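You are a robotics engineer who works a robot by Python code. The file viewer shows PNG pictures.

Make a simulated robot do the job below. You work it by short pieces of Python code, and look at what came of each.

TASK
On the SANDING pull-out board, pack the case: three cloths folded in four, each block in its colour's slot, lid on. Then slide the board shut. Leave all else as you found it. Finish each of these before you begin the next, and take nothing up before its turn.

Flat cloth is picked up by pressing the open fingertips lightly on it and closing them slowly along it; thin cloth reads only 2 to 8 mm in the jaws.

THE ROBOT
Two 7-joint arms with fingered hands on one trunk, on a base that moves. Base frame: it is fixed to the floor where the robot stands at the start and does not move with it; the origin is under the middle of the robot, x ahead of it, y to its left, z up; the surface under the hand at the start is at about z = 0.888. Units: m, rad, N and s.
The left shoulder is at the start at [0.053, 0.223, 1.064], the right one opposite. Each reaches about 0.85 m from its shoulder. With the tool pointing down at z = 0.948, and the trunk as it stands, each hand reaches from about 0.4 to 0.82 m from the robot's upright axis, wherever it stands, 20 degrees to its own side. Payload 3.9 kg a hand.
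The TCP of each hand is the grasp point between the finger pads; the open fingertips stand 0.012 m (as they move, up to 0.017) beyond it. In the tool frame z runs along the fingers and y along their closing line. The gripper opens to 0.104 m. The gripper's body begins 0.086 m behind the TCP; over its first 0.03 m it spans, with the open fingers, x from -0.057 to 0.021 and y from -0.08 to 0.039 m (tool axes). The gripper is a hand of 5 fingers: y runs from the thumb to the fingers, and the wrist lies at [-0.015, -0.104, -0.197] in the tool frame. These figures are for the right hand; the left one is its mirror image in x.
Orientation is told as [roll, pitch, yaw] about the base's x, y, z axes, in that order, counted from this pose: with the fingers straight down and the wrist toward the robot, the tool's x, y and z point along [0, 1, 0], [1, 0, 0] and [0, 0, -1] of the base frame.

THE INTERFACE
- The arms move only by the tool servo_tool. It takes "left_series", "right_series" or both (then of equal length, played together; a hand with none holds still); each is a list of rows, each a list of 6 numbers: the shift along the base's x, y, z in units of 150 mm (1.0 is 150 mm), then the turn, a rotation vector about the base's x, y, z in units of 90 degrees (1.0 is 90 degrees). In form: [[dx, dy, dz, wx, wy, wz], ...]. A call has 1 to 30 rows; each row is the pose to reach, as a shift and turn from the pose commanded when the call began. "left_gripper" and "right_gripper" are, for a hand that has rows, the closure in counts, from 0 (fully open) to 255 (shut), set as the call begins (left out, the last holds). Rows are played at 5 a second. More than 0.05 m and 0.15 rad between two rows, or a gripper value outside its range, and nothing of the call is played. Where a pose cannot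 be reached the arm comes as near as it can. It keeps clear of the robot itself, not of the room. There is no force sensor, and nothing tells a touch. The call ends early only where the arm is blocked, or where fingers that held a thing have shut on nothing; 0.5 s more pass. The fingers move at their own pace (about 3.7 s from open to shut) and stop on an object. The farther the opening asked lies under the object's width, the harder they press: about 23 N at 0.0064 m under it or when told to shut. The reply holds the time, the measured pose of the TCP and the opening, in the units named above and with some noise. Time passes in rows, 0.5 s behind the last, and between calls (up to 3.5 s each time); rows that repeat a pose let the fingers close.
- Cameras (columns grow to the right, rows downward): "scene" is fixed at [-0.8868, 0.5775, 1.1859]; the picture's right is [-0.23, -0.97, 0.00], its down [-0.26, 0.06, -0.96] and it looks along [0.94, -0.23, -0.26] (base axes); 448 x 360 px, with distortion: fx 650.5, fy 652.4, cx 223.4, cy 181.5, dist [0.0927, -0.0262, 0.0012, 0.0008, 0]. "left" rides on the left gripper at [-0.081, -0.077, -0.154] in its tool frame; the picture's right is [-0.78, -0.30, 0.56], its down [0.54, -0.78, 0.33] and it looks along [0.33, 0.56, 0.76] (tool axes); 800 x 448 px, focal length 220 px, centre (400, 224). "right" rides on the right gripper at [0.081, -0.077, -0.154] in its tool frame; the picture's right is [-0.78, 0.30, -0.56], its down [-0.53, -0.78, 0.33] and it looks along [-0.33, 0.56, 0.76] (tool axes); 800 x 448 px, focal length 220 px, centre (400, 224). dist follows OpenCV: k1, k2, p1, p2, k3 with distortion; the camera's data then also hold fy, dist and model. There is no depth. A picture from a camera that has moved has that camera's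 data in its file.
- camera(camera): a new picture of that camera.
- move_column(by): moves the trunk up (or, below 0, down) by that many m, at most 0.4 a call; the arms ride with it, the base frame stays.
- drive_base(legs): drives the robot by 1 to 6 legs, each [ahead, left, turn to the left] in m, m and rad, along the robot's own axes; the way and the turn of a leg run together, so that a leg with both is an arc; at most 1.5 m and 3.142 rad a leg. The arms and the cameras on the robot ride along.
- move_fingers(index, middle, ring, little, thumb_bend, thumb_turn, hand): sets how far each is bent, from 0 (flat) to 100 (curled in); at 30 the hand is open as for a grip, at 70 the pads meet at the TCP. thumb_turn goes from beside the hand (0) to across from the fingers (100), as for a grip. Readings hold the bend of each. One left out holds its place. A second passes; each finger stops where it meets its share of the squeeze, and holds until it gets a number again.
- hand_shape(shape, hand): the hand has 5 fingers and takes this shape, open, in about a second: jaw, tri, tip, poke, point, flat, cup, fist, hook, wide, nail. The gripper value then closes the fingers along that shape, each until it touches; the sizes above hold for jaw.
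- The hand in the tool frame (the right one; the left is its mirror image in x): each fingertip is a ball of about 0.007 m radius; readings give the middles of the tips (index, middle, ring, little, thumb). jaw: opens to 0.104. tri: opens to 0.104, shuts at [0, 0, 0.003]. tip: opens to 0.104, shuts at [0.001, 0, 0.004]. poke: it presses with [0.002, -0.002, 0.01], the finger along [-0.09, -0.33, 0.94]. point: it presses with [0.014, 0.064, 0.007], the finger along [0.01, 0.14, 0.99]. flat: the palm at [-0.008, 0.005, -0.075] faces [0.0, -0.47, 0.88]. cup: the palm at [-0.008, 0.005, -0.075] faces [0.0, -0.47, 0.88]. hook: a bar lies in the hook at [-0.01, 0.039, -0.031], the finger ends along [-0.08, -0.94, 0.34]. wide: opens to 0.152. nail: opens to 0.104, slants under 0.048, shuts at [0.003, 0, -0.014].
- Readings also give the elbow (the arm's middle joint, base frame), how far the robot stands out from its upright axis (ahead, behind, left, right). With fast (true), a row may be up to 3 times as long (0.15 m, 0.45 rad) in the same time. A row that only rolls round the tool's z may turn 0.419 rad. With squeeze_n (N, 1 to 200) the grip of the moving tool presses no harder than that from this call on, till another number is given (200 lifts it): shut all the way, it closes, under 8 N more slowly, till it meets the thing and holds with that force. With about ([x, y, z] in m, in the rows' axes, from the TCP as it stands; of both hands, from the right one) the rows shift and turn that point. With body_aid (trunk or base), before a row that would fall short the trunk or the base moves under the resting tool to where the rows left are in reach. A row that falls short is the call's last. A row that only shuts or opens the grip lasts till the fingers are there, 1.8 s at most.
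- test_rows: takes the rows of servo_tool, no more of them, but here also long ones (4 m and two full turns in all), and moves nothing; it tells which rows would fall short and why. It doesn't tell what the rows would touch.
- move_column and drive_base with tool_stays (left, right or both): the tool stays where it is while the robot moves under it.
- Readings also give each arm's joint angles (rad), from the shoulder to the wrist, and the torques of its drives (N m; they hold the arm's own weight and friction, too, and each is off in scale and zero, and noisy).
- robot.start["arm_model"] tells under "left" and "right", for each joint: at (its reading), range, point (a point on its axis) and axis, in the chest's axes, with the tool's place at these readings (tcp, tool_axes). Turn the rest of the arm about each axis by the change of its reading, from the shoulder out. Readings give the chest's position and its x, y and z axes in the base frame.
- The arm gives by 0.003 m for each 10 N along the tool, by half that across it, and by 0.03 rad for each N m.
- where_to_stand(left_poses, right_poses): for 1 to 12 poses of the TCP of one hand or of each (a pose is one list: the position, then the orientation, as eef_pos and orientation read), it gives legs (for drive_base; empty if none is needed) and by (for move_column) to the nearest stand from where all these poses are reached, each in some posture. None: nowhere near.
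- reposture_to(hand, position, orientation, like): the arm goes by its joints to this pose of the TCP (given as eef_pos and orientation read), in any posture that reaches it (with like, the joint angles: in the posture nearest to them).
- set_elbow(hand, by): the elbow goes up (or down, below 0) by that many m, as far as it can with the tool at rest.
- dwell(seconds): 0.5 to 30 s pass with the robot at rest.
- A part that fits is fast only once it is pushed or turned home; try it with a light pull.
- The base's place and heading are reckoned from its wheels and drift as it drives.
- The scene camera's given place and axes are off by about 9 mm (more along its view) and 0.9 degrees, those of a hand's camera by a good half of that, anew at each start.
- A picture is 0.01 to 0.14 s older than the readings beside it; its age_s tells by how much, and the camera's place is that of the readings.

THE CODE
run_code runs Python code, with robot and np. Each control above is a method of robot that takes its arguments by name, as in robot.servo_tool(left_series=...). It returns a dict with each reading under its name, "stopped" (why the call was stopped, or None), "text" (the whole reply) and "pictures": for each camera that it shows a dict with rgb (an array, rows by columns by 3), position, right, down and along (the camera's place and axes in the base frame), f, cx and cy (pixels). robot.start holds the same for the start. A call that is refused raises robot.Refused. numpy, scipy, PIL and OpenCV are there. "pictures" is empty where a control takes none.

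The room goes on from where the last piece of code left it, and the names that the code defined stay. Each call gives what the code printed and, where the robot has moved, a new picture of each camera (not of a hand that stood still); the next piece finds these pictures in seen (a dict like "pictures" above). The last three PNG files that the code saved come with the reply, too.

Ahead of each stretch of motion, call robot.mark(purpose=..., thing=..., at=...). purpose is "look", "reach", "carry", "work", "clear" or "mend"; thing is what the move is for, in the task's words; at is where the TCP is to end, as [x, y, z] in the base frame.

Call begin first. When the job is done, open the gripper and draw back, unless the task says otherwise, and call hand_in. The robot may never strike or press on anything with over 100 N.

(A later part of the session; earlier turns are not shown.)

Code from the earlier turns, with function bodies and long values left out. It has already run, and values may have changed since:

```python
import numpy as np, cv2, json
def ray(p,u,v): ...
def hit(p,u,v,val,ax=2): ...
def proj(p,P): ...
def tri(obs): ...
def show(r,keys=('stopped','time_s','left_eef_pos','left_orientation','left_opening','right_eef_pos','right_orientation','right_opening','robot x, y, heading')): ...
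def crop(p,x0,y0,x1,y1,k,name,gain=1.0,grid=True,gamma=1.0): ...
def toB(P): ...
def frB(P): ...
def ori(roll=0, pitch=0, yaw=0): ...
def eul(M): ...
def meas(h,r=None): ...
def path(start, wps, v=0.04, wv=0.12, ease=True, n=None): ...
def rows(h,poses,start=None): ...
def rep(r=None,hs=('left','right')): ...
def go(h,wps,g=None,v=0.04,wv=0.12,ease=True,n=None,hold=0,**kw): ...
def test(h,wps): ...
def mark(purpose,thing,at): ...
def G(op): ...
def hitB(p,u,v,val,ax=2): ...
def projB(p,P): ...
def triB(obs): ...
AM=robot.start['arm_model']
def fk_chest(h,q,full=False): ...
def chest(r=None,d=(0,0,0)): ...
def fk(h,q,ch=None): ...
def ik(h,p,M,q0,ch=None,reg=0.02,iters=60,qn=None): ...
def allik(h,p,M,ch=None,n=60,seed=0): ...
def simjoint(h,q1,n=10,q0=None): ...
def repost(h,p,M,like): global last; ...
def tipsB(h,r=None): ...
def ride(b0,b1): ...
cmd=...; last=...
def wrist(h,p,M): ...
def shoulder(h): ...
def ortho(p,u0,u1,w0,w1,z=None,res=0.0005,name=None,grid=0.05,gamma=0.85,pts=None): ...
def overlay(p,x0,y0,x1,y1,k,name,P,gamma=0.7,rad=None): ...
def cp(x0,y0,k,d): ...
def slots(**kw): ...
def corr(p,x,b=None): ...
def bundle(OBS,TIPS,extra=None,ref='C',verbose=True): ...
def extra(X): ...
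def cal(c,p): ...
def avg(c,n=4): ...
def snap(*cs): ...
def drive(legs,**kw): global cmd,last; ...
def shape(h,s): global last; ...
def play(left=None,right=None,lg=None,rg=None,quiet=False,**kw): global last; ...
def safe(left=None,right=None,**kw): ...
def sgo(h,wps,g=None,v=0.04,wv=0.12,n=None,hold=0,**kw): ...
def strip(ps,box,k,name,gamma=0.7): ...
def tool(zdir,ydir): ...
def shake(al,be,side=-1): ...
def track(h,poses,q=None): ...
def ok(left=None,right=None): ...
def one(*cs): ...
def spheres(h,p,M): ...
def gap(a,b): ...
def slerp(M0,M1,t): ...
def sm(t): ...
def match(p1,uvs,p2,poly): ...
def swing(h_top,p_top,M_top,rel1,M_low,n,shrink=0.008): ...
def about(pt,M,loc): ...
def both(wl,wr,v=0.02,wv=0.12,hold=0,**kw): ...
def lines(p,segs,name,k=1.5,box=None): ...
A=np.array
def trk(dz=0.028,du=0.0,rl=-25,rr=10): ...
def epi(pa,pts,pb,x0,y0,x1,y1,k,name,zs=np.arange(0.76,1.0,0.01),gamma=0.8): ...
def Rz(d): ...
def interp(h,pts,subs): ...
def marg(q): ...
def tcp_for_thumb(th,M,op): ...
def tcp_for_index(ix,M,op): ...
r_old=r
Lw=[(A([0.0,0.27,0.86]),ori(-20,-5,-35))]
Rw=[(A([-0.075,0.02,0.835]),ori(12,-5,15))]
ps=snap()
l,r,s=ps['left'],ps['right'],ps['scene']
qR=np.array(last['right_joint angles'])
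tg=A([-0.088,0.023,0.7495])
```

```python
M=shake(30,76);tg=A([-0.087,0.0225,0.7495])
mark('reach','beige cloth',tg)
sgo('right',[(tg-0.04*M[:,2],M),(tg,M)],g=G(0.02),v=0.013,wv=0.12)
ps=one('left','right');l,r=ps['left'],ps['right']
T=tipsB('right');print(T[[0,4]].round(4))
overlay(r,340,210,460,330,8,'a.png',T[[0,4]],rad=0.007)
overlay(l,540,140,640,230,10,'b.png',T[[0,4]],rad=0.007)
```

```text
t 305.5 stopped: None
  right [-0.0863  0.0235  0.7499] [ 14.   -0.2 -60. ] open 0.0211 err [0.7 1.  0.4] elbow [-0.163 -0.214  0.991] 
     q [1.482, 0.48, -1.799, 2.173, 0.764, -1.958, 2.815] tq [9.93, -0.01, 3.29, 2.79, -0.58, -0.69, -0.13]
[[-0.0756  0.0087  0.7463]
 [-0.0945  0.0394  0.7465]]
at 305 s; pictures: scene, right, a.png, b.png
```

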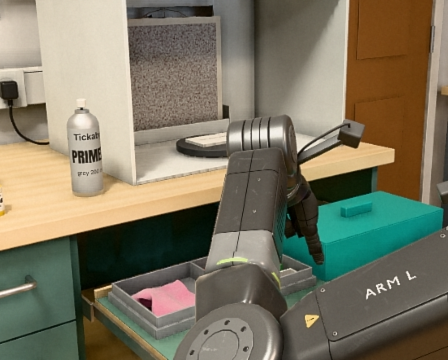

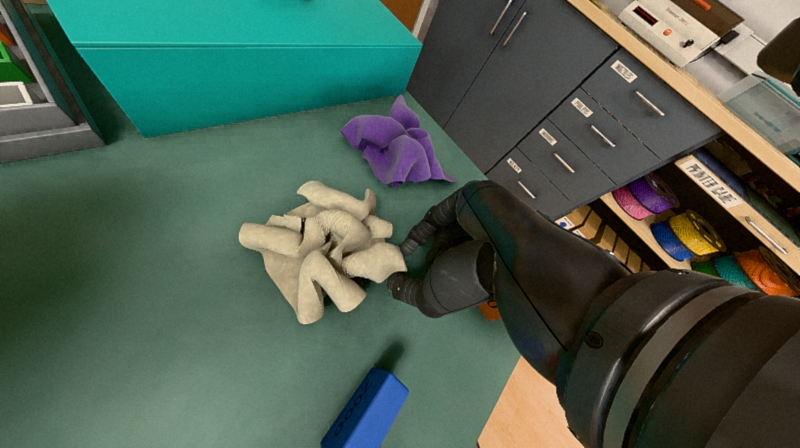

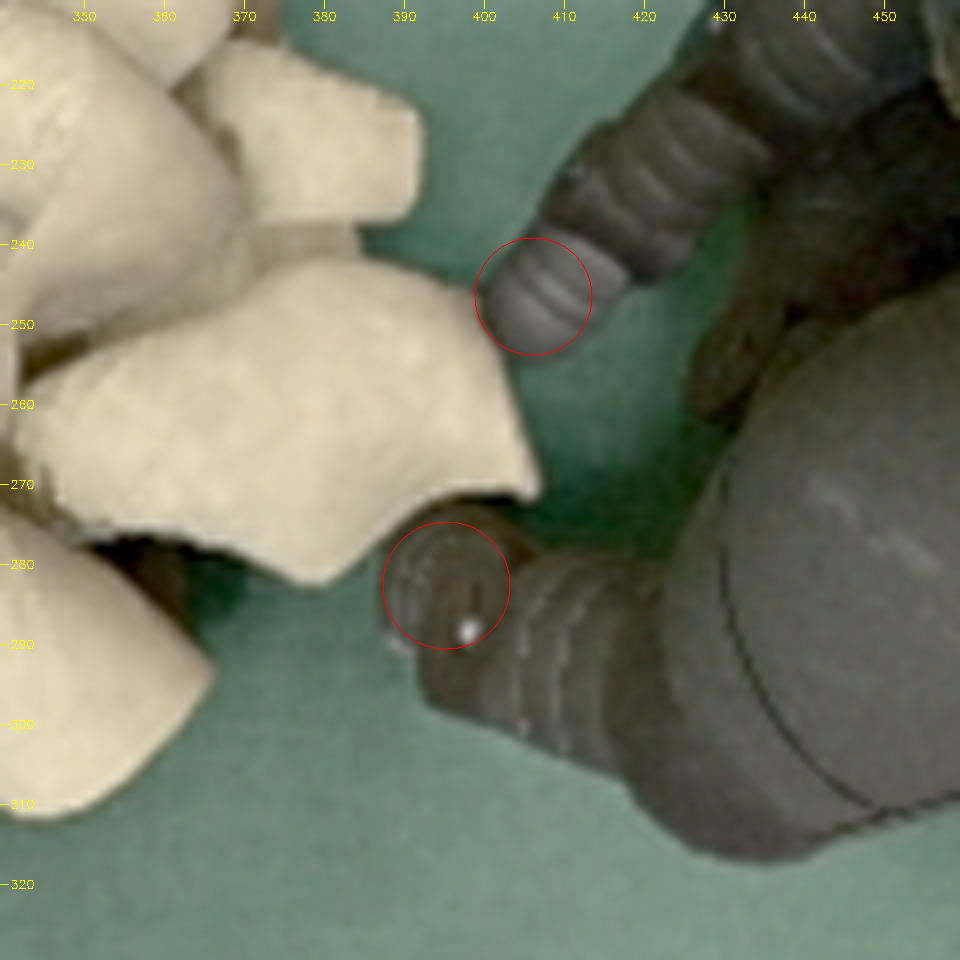

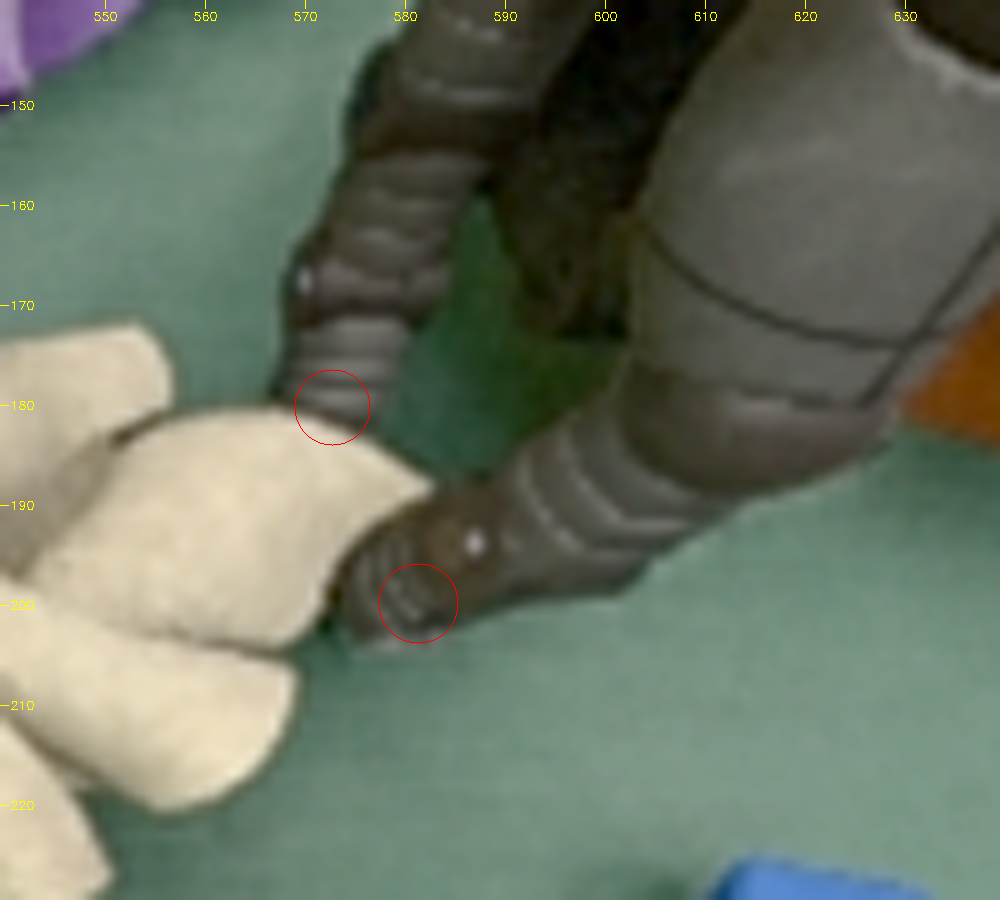

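```python
p,M=meas('right')
for k,ob in {'pt':[(l,583,188),(r,406.5,271)],'e':[(l,568,204),(r,379,282)],'b':[(l,572,182),(r,400,248)]}.items():
    X,e=triB(ob);print(k,X.round(4),e,((X-p)@M).round(4))
print(projB(r,[[-0.102,0.023,0.745],[-0.0895,0.022,0.763]]),projB(l,[[-0.102,0.023,0.745],[-0.0895,0.022,0.763]]))
ps=snap('left','right');l,r=ps['left'],ps['right']
crop(r,370,235,440,305,14,'a.png',gamma=0.55);crop(l,555,170,605,215,20,'b.png',gamma=0.55)
```

```text
pt [-0.0913  0.0311  0.7593] [1.2 1.5] [ 0.0018 -0.0091 -0.0092]
e [-0.0844  0.0492  0.7431] [1.  1.4] [ 0.0125 -0.0214  0.0101]
b [-0.0749  0.0194  0.7536] [0.9 1.2] [ 0.0085  0.0093 -0.0017]
[[413.1969 278.8598]
 [413.4057 260.572 ]] [[591.963  193.6922]
 [585.9555 181.0135]]
at 305 s; pictures: a.png, b.png
```

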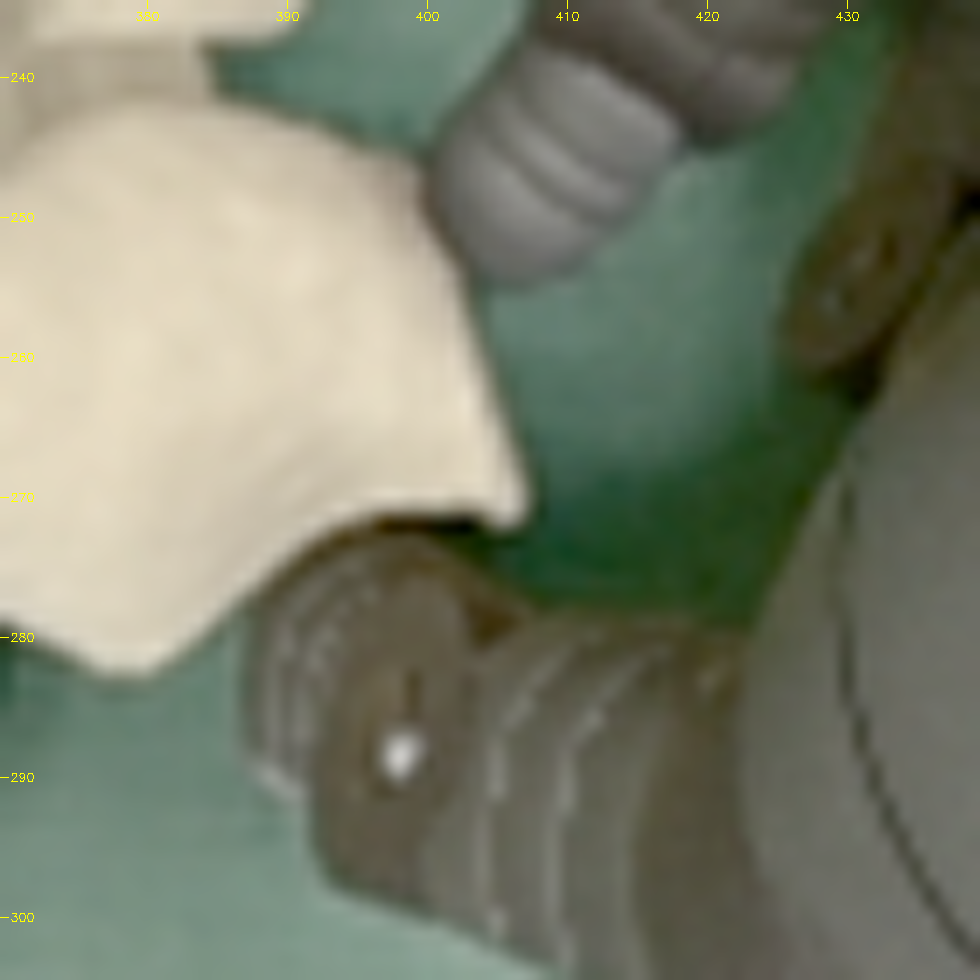

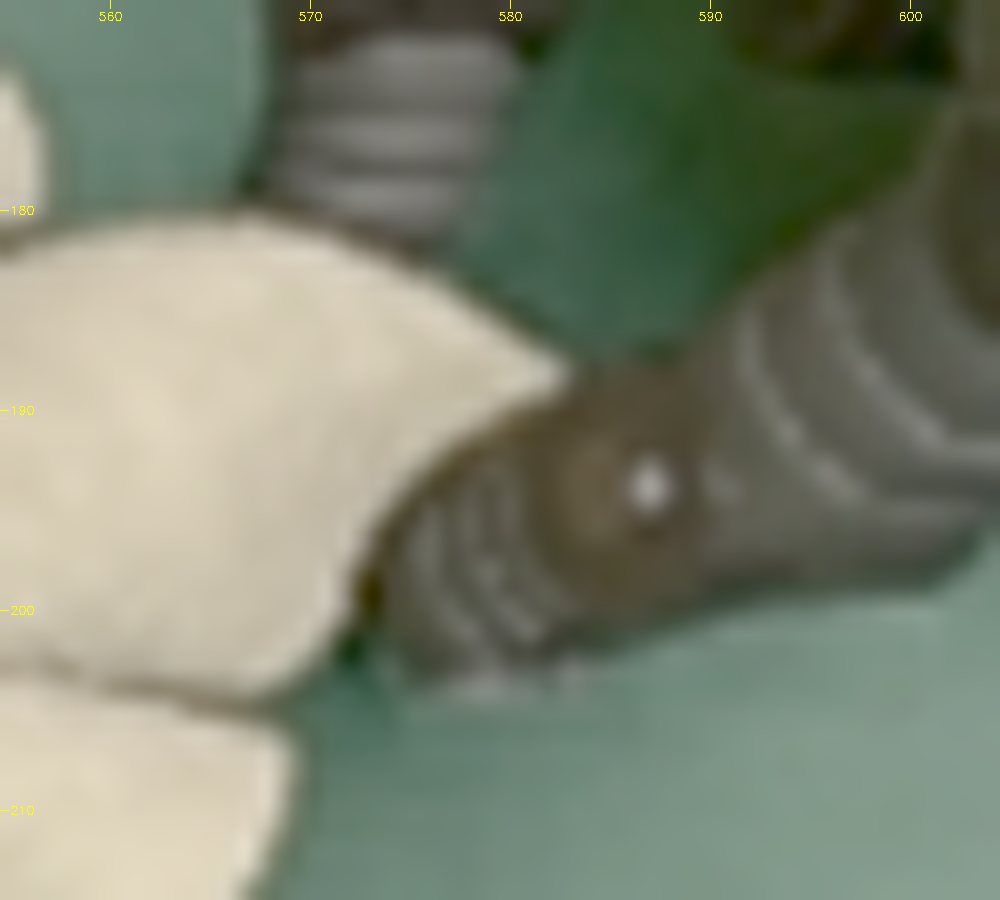

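```python
M=cmd['right'][1];tg=A([-0.088,0.0265,0.7465])
go('right',[(tg,M)],n=1,hold=6,g=255,squeeze_n=12,quiet=True)
mark('carry','beige cloth',[0.03,0.2,1.0])
sgo('right',[(tg+A([0.0,0.0,0.03]),M),(tg+A([0.015,0.01,0.07]),ori(14,0,-45))],v=0.014)
ps=one('left','right');l,r=ps['left'],ps['right']
T=tipsB('right');print(T[[0,4]].round(4),np.linalg.norm(T[0]-T[4]))
overlay(r,300,190,460,330,6,'a.png',T[[0,4]],rad=0.007)
overlay(l,480,90,640,240,6,'b.png',T[[0,4]],rad=0.007)
```

```text
t 309.9 stopped: None
  right [-0.0729  0.0366  0.8154] [ 14.2  -0.2 -45. ] open 0.0 err [ 0.1  0.1 -1.1] elbow [-0.165 -0.233  1.038] 
     q [1.632, 0.548, -1.724, 2.271, 0.82, -1.871, 2.543] tq [10.07, 0.36, 3.89, 1.6, -0.66, -0.49, -0.12]
[[-0.0685  0.0359  0.8113]
 [-0.0772  0.0418  0.8112]] 0.010481412118603107
at 310 s; pictures: scene, right, a.png, b.png
```

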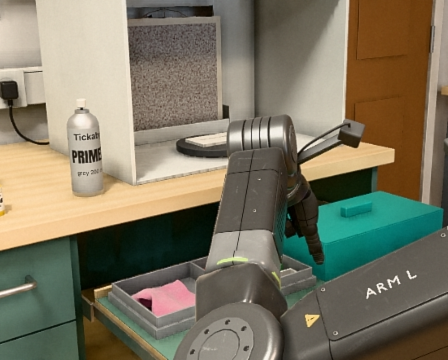

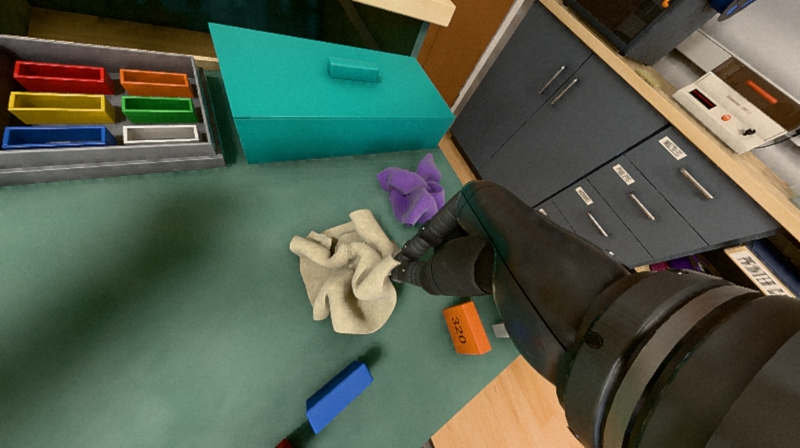

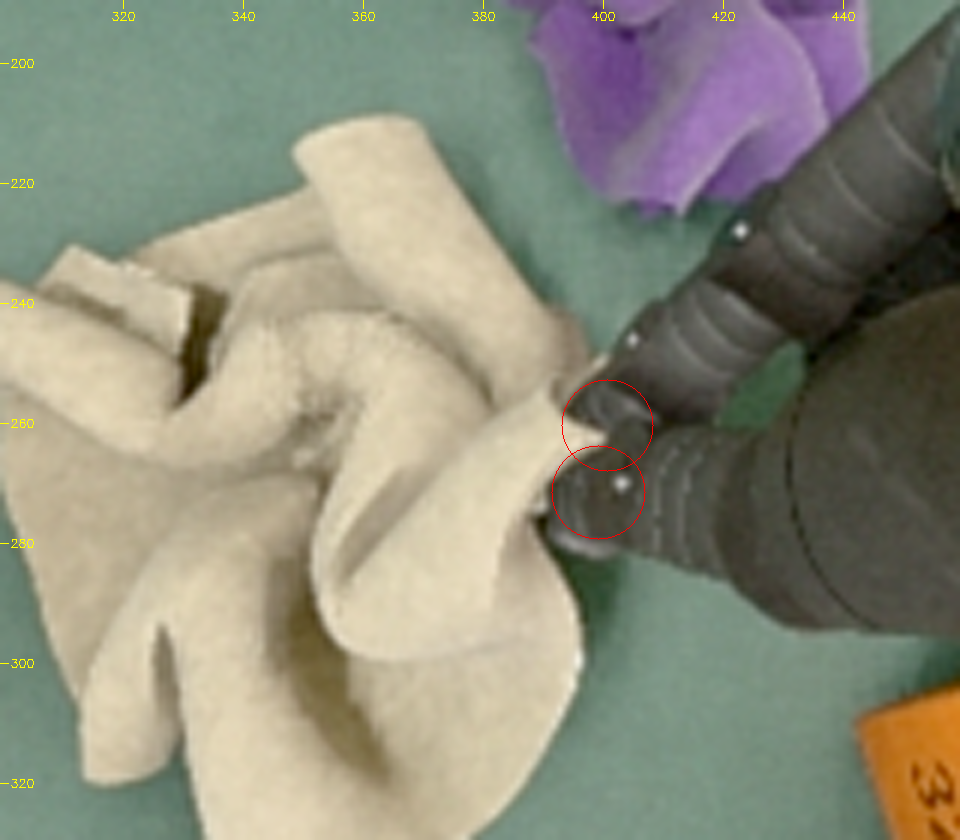

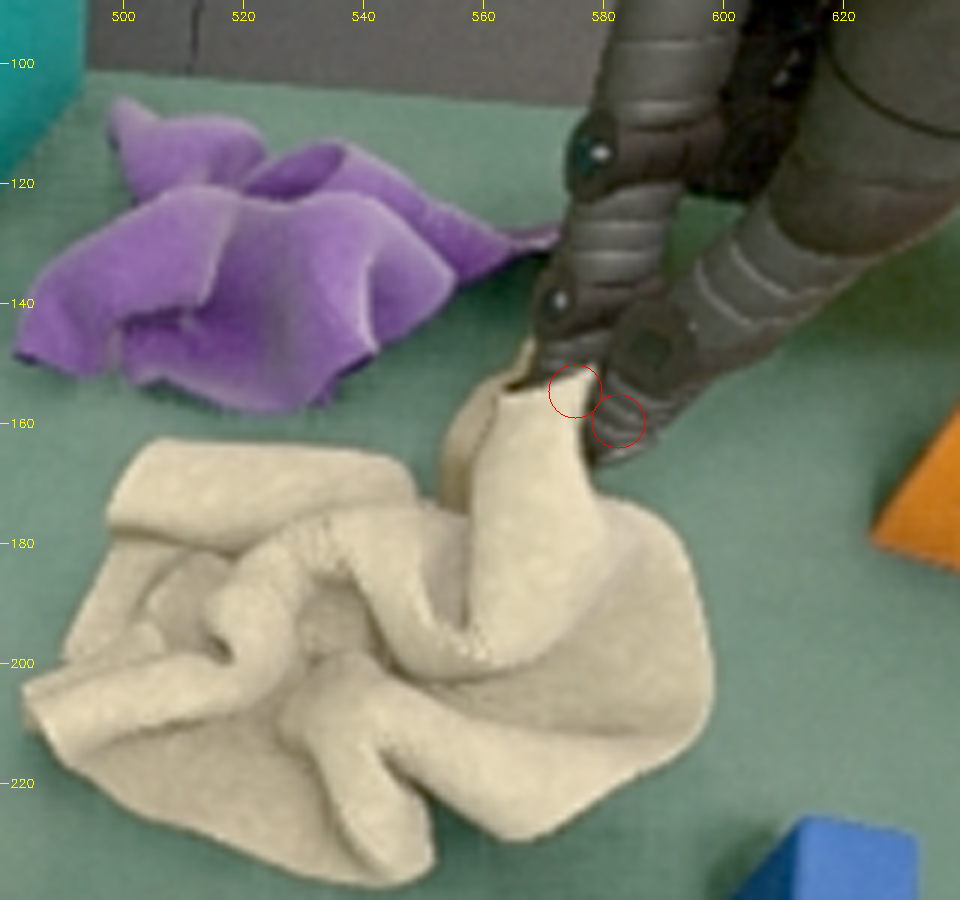

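```python
Rw=[(A([-0.03,0.06,0.90]),ori(18,0,-25)),(A([0.0,0.12,0.99]),ori(25,0,0)),(A([0.01,0.17,1.035]),ori(30,0,15))]
Lw=[(A([-0.03,0.37,0.87]),ori(-50,0,-10))]
both(Lw,Rw,v=0.02,wv=0.1,hold=2,lg=G(0.04))
ps=one();l,r,s=ps['left'],ps['right'],ps['scene']
T=tipsB('right');print(np.linalg.norm(T[0]-T[4]))
crop(r,300,180,520,400,4,'a.png')
crop(l,400,0,740,340,3,'b.png',gamma=0.8)
```

```text
t 314.3 stopped: None
  left [-0.0301  0.3693  0.8703] [-49.7   0.1 -10.2] open 0.0359 err [-0.1 -0.7  0.3] elbow [-0.38   0.653  0.919] 
     q [0.463, 1.072, -0.237, 1.922, 1.714, -0.949, 0.454] tq [14.6, 8.38, 7.96, 4.02, 0.37, 0.6, -0.01]
  right [0.01   0.1705 1.0348] [30.2  0.  14.8] open 0.0 err [ 0.   0.5 -0.2] elbow [-0.17  -0.238  1.115] 
     q [1.873, 0.562, -1.344, 1.794, 1.431, -1.098, 1.229] tq [12.59, 0.43, 4.96, -1.08, -0.27, 0.68, -0.22]
0.010541347162483542
at 315 s; pictures: scene, right, left, a.png, b.png
```

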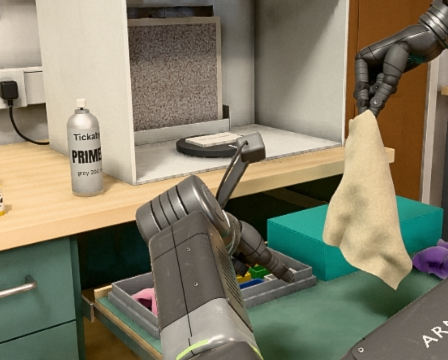

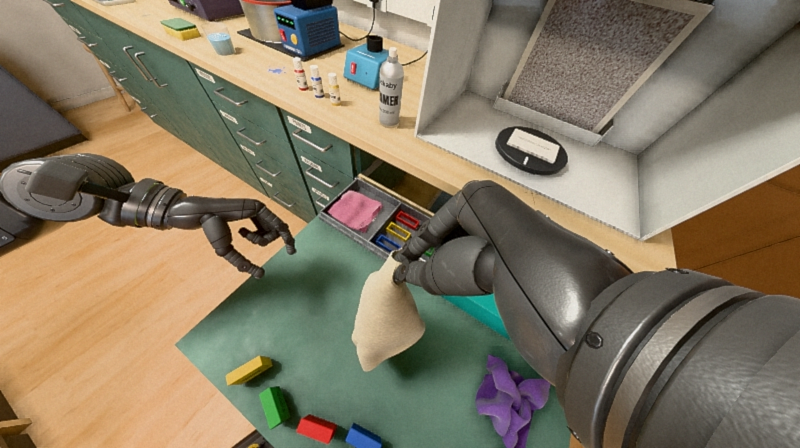

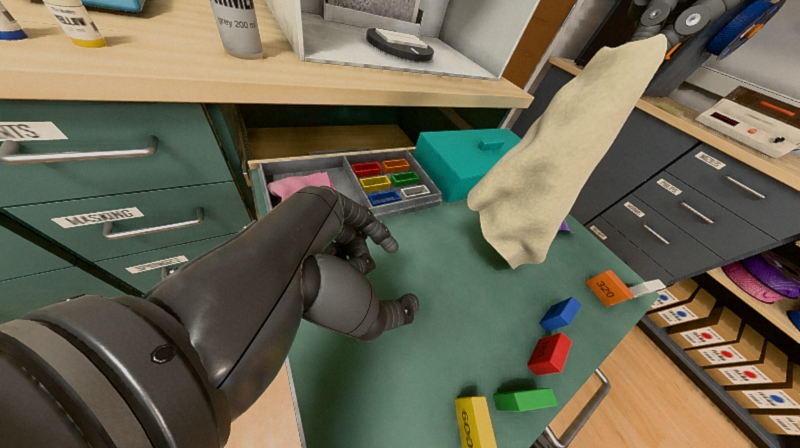

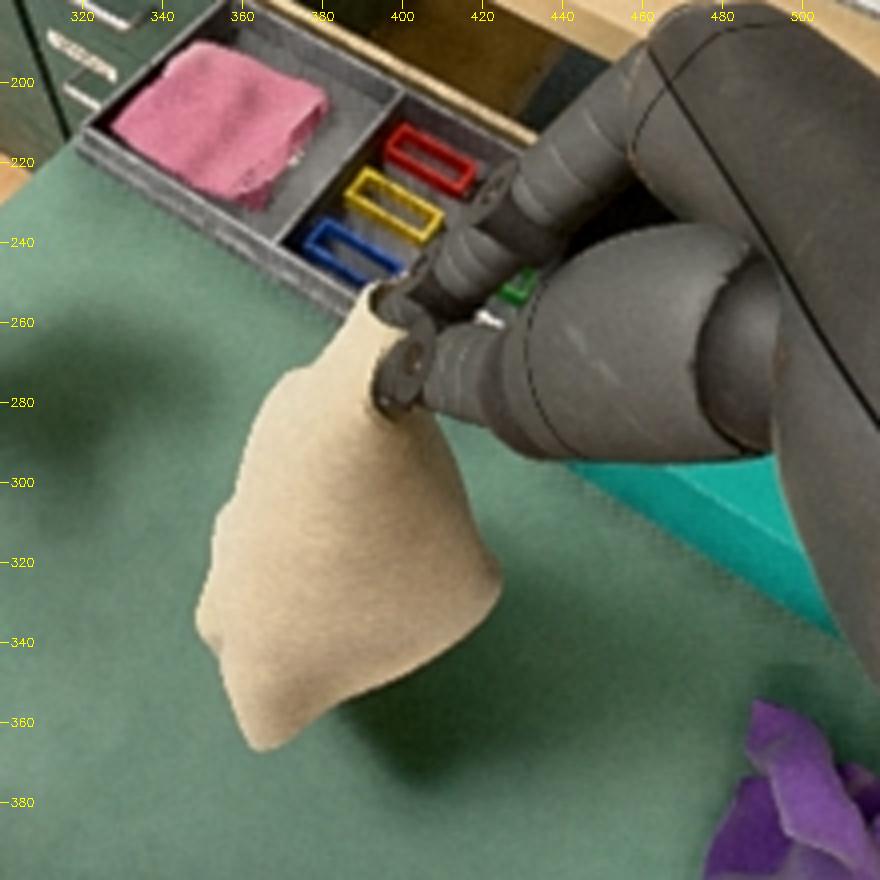

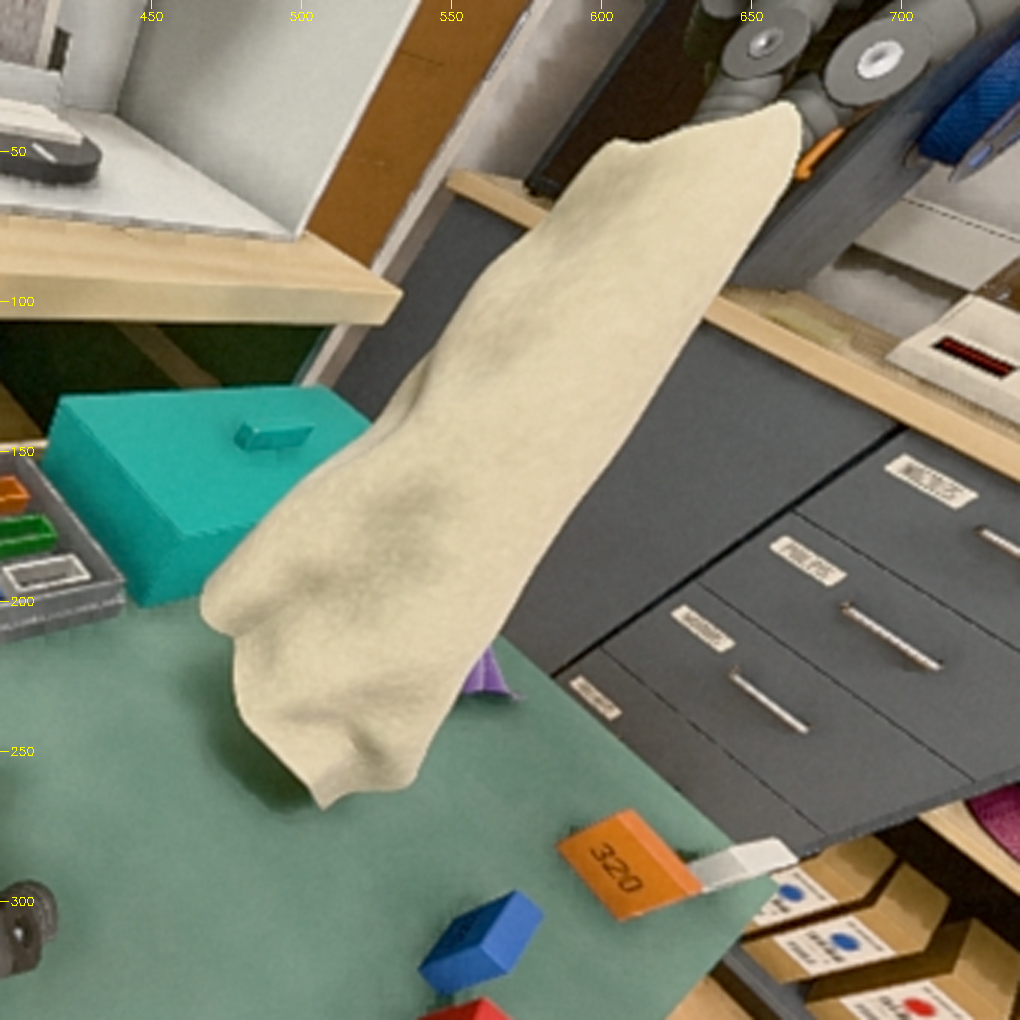

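```python
mark('work','beige cloth',[0.0,0.20,1.035])
Rw=[(A([0.0,0.20,1.035]),ori(22,0,92))]
sgo('right',Rw,v=0.02,wv=0.11,hold=3)
ps=one();l,r,s=ps['left'],ps['right'],ps['scene']
T=tipsB('right');print(np.linalg.norm(T[0]-T[4]))
crop(r,300,180,520,400,4,'a.png')
crop(l,400,0,740,340,3,'b.png',gamma=0.9)
crop(s,270,80,448,320,4,'c.png')
```

```text
t 318.0 stopped: None
  right [0.0005 0.2005 1.0349] [22.1 -0.  91.8] open 0.0 err [ 0.5  0.5 -0.1] elbow [-0.125 -0.085  1.101] 
     q [1.803, 0.07, -1.127, 0.873, 2.047, -1.686, -0.515] tq [15.53, 0.03, 3.44, 1.58, 0.89, 0.31, -0.15]
0.011244998888394813
at 318 s; pictures: scene, right, a.png, b.png, c.png
```

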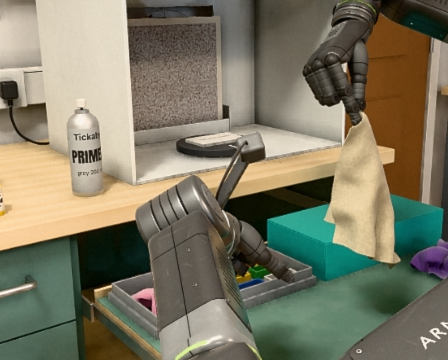

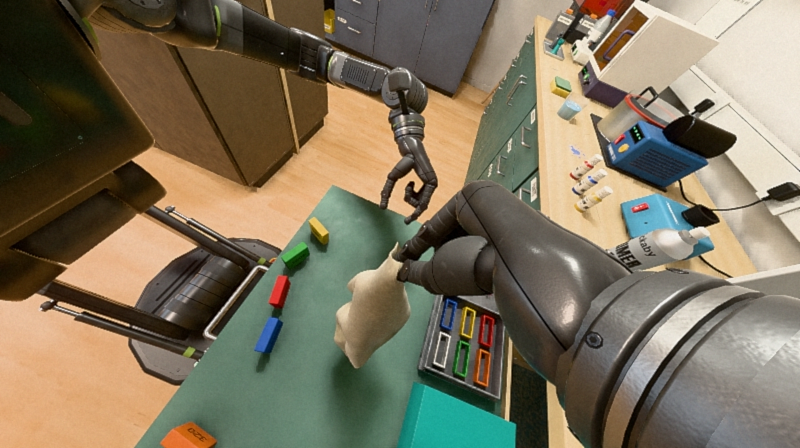

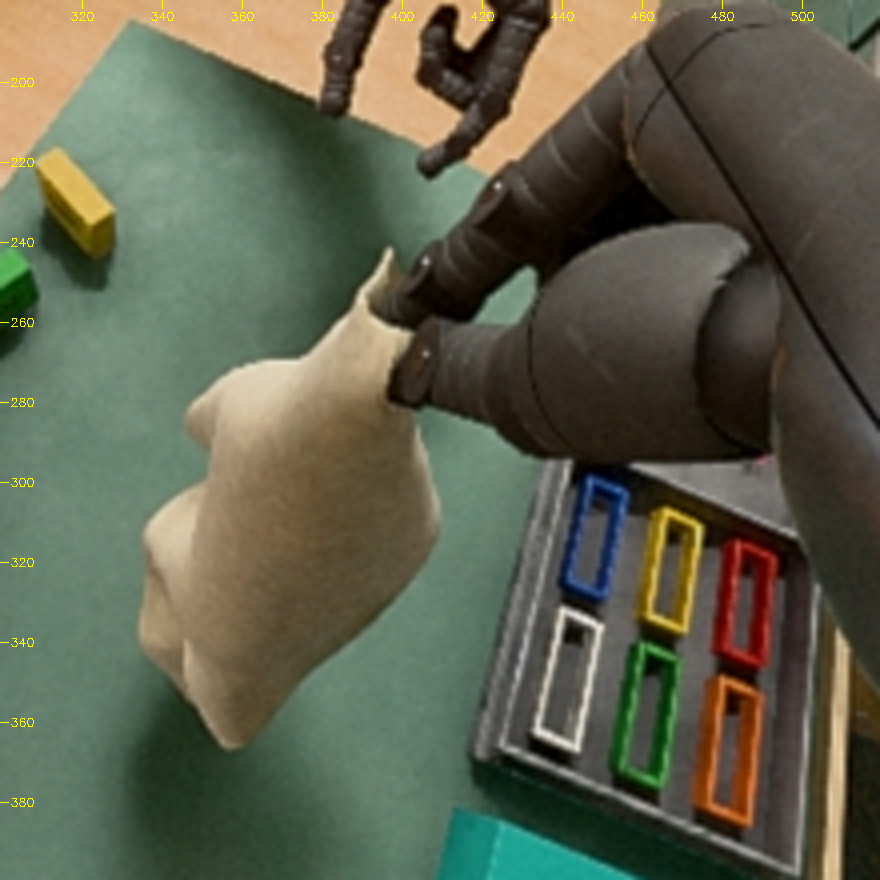

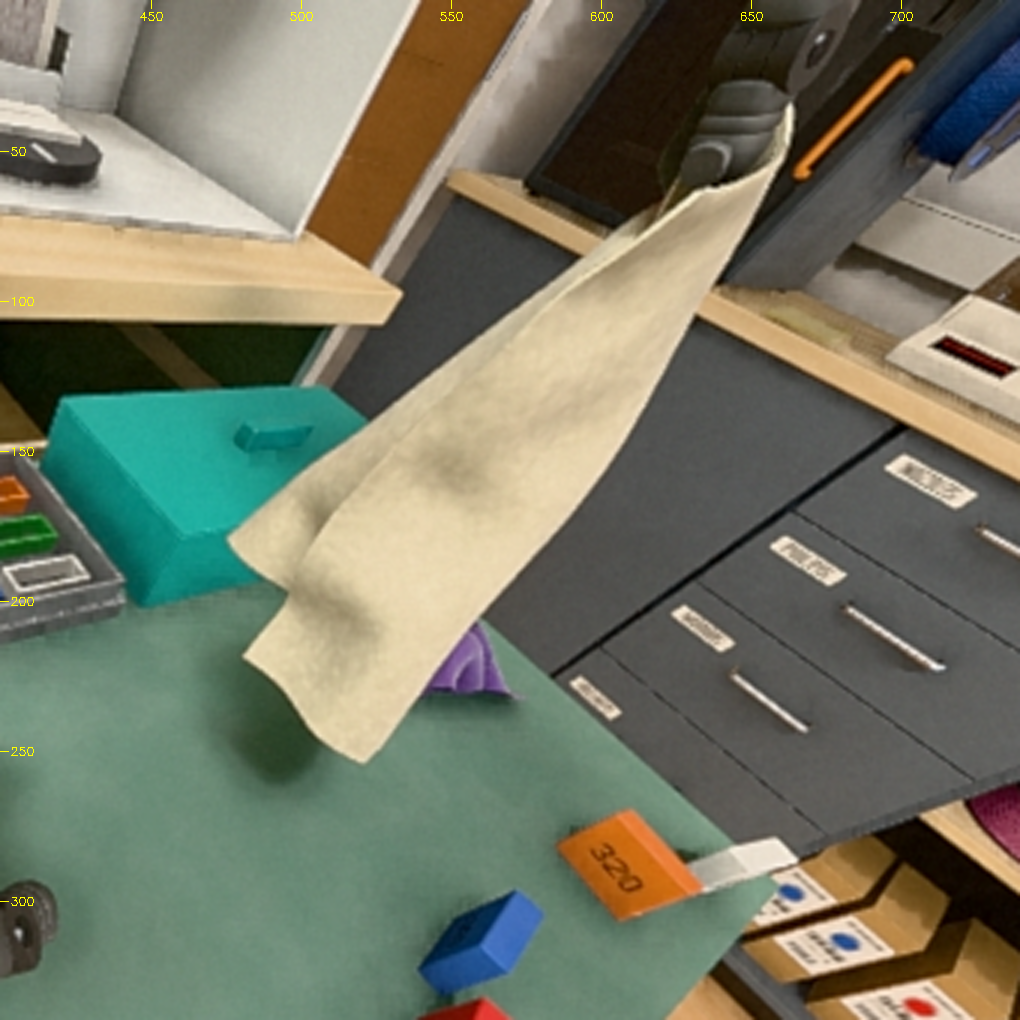

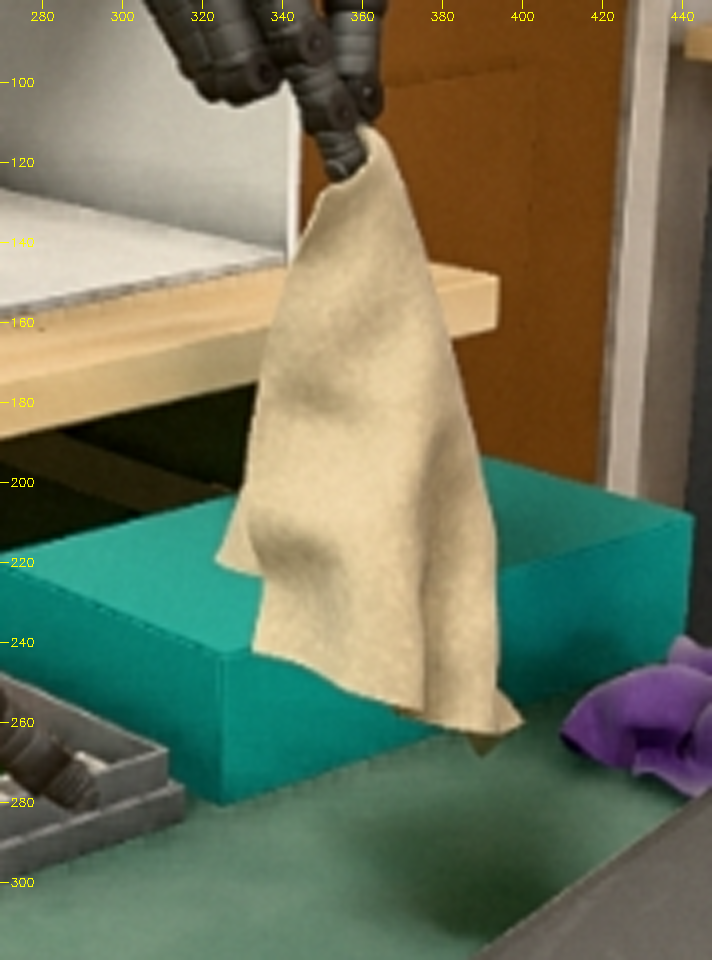

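```python
ps=one();l,r,s=ps['left'],ps['right'],ps['scene']
crop(l,450,120,600,280,6,'b.png',gamma=1.2)
crop(s,300,150,420,300,7,'c.png',gamma=1.2)
crop(r,320,230,440,380,6,'a.png')
```

```text
at 322 s; pictures: b.png, c.png, a.png
```

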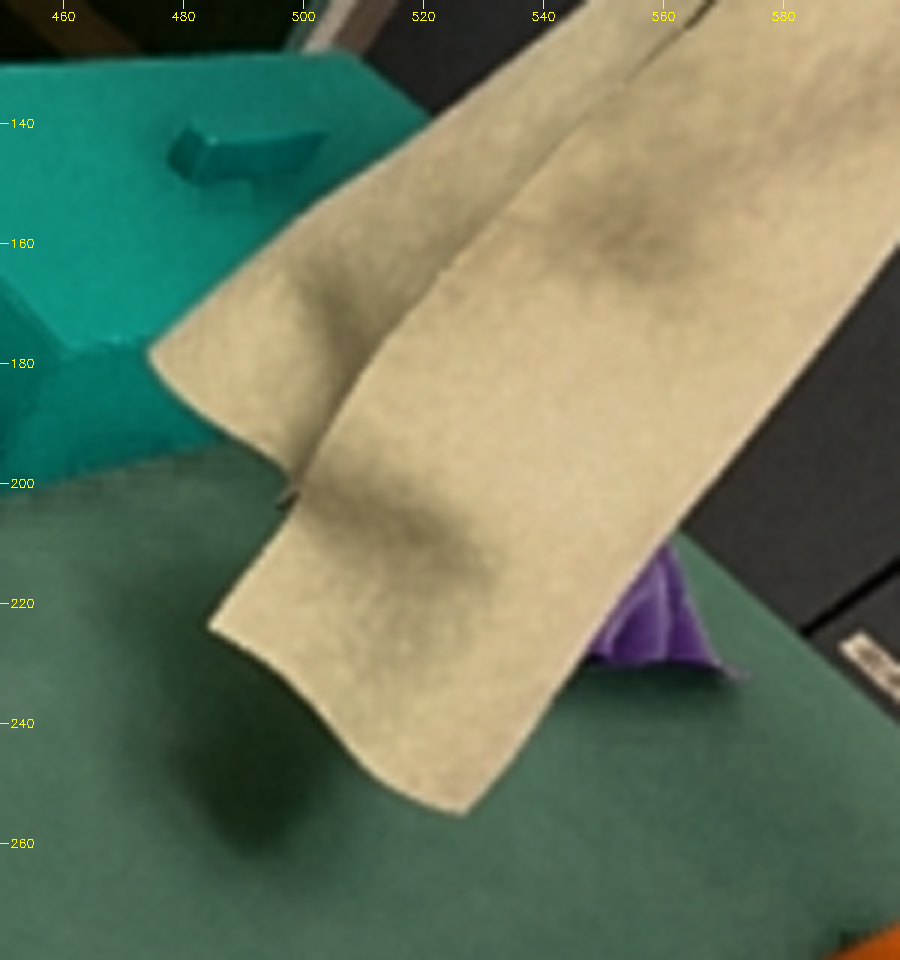

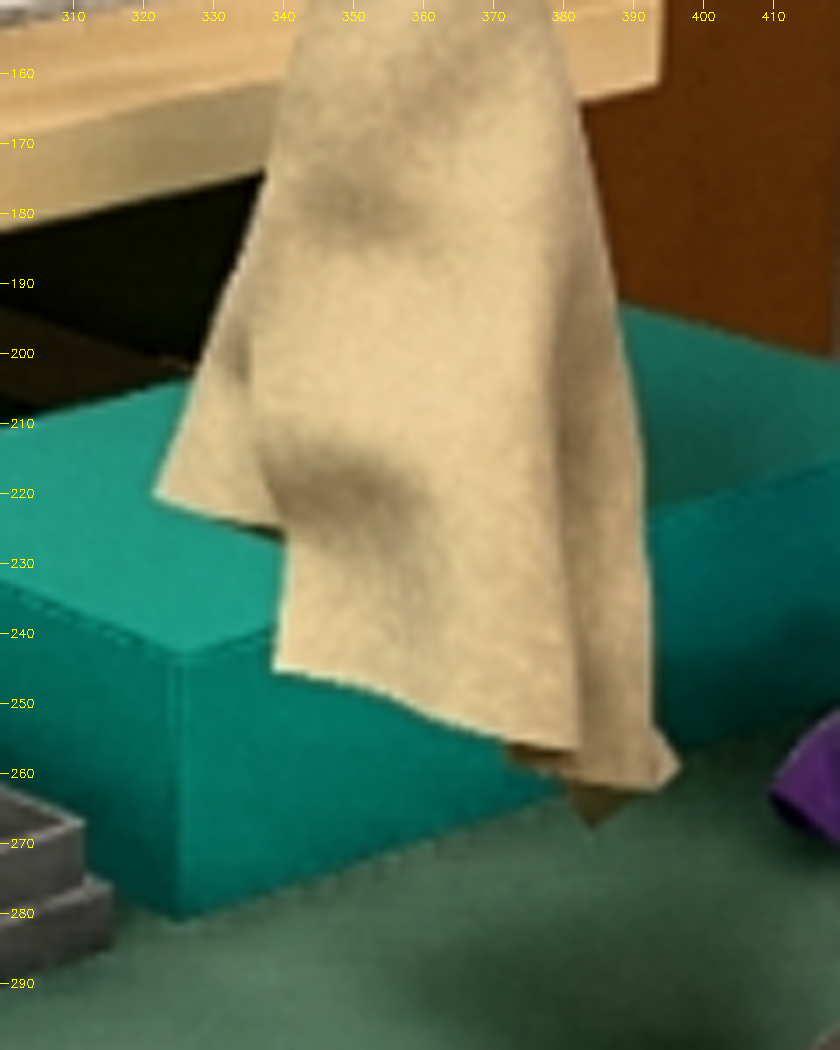

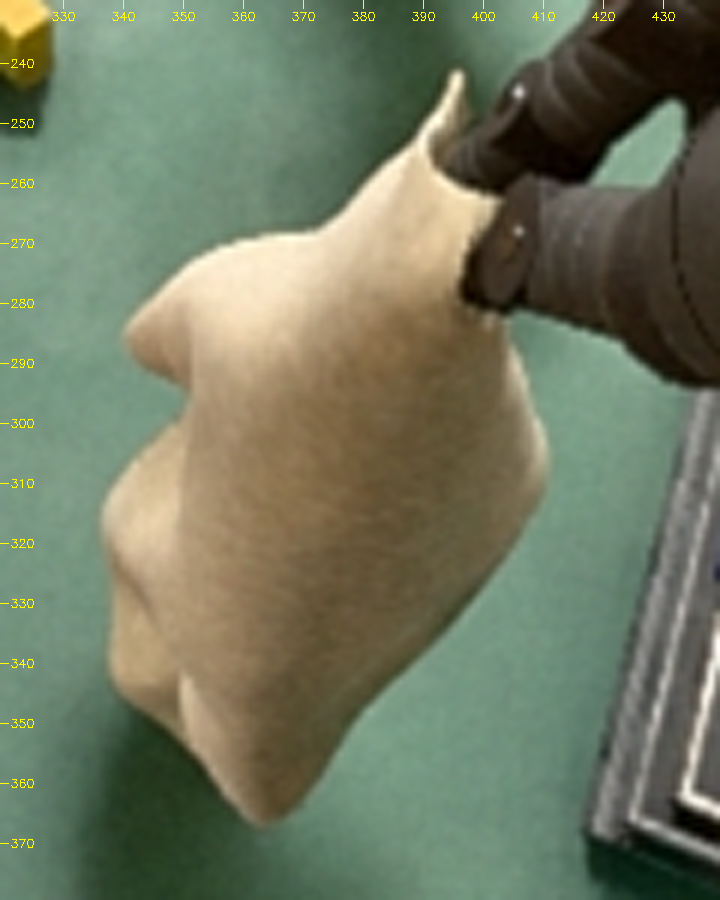

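```python
g=cmd['right'][0]
for k,ob in {'P1':[(l,484.5,223.5),(s,338.7,245)],'P2':[(l,474.5,178),(s,321.5,220)],'bot':[(l,526,255),(s,382,257)],'bot3':[(l,526,255),(s,382,257),(r,340.5,286)],'edge':[(l,499,202),(s,340,226)],'edge2':[(l,513,177),(s,336,205)],'e3':[(l,503,237),(s,357,249.5)],'C':[(l,496,203.5),(s,384,268)]}.items():
    X,e=triB(ob);print(k,X.round(4),e,np.linalg.norm(X-g).round(3))
```

```text
P1 [-0.0073  0.2351  0.8594] [1.4 1.1] 0.179
P2 [0.0519 0.2123 0.8756] [1.  0.8] 0.168
bot [-0.0583  0.2042  0.8503] [1.6 1.2] 0.194
bot3 [-0.0596  0.2069  0.8519] [1.9 1.5 0.4] 0.193
edge [0.0016 0.2231 0.8834] [0. 0.] 0.153
edge2 [0.0067 0.2255 0.9151] [1.9 1.3] 0.123
e3 [-0.0301  0.2227  0.8568] [1.4 1.1] 0.182
C [0.0808 0.0377 0.7479] [1.1 1.3] 0.34
at 322 s; pictures: none, as the robot has not moved
```

```python
g2=A([-0.05,0.20,1.035]);dy=36
P1=g2+Rz(dy)@(A([-0.0073,0.2351,0.8594])-g);print(P1.round(3))
ML_=ori(-68,0,-6);pre=P1+A([0,0,0.02])-0.05*ML_[:,2]
mark('reach','beige cloth',P1)
both([(pre,ML_)],[(g2,ori(22,0,92+dy))],v=0.02,wv=0.07,hold=4)
ps=one();l,r,s=ps['left'],ps['right'],ps['scene']
crop(l,340,100,600,360,4,'b.png',gamma=1.1)
crop(s,280,150,440,320,6,'c.png',gamma=1.1)
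crop(r,300,210,460,380,6,'a.png')
```

```text
[-0.077  0.224  0.859]
t 324.8 stopped: None
  left [-0.0718  0.2695  0.8986] [-67.7  -0.2  -6. ] open 0.0359 err [-0.1 -0.7  0.5] elbow [-0.397  0.634  0.883] 
     q [0.319, 0.967, -0.258, 2.183, 1.543, -0.677, 0.824] tq [11.47, 7.08, 7.11, 4.66, 0.32, 0.68, -0.12]
  right [-0.0495  0.2     1.0349] [ 22.4  -0.1 128.1] open 0.0 err [ 0.5 -0.  -0.1] elbow [-0.136 -0.023  1.132] 
     q [1.904, -0.113, -1.344, 0.668, 2.302, -1.998, -1.031] tq [14.42, 1.37, 2.62, 0.21, 0.93, -0.09, -0.17]
at 325 s; pictures: scene, right, left, b.png, c.png, a.png
```

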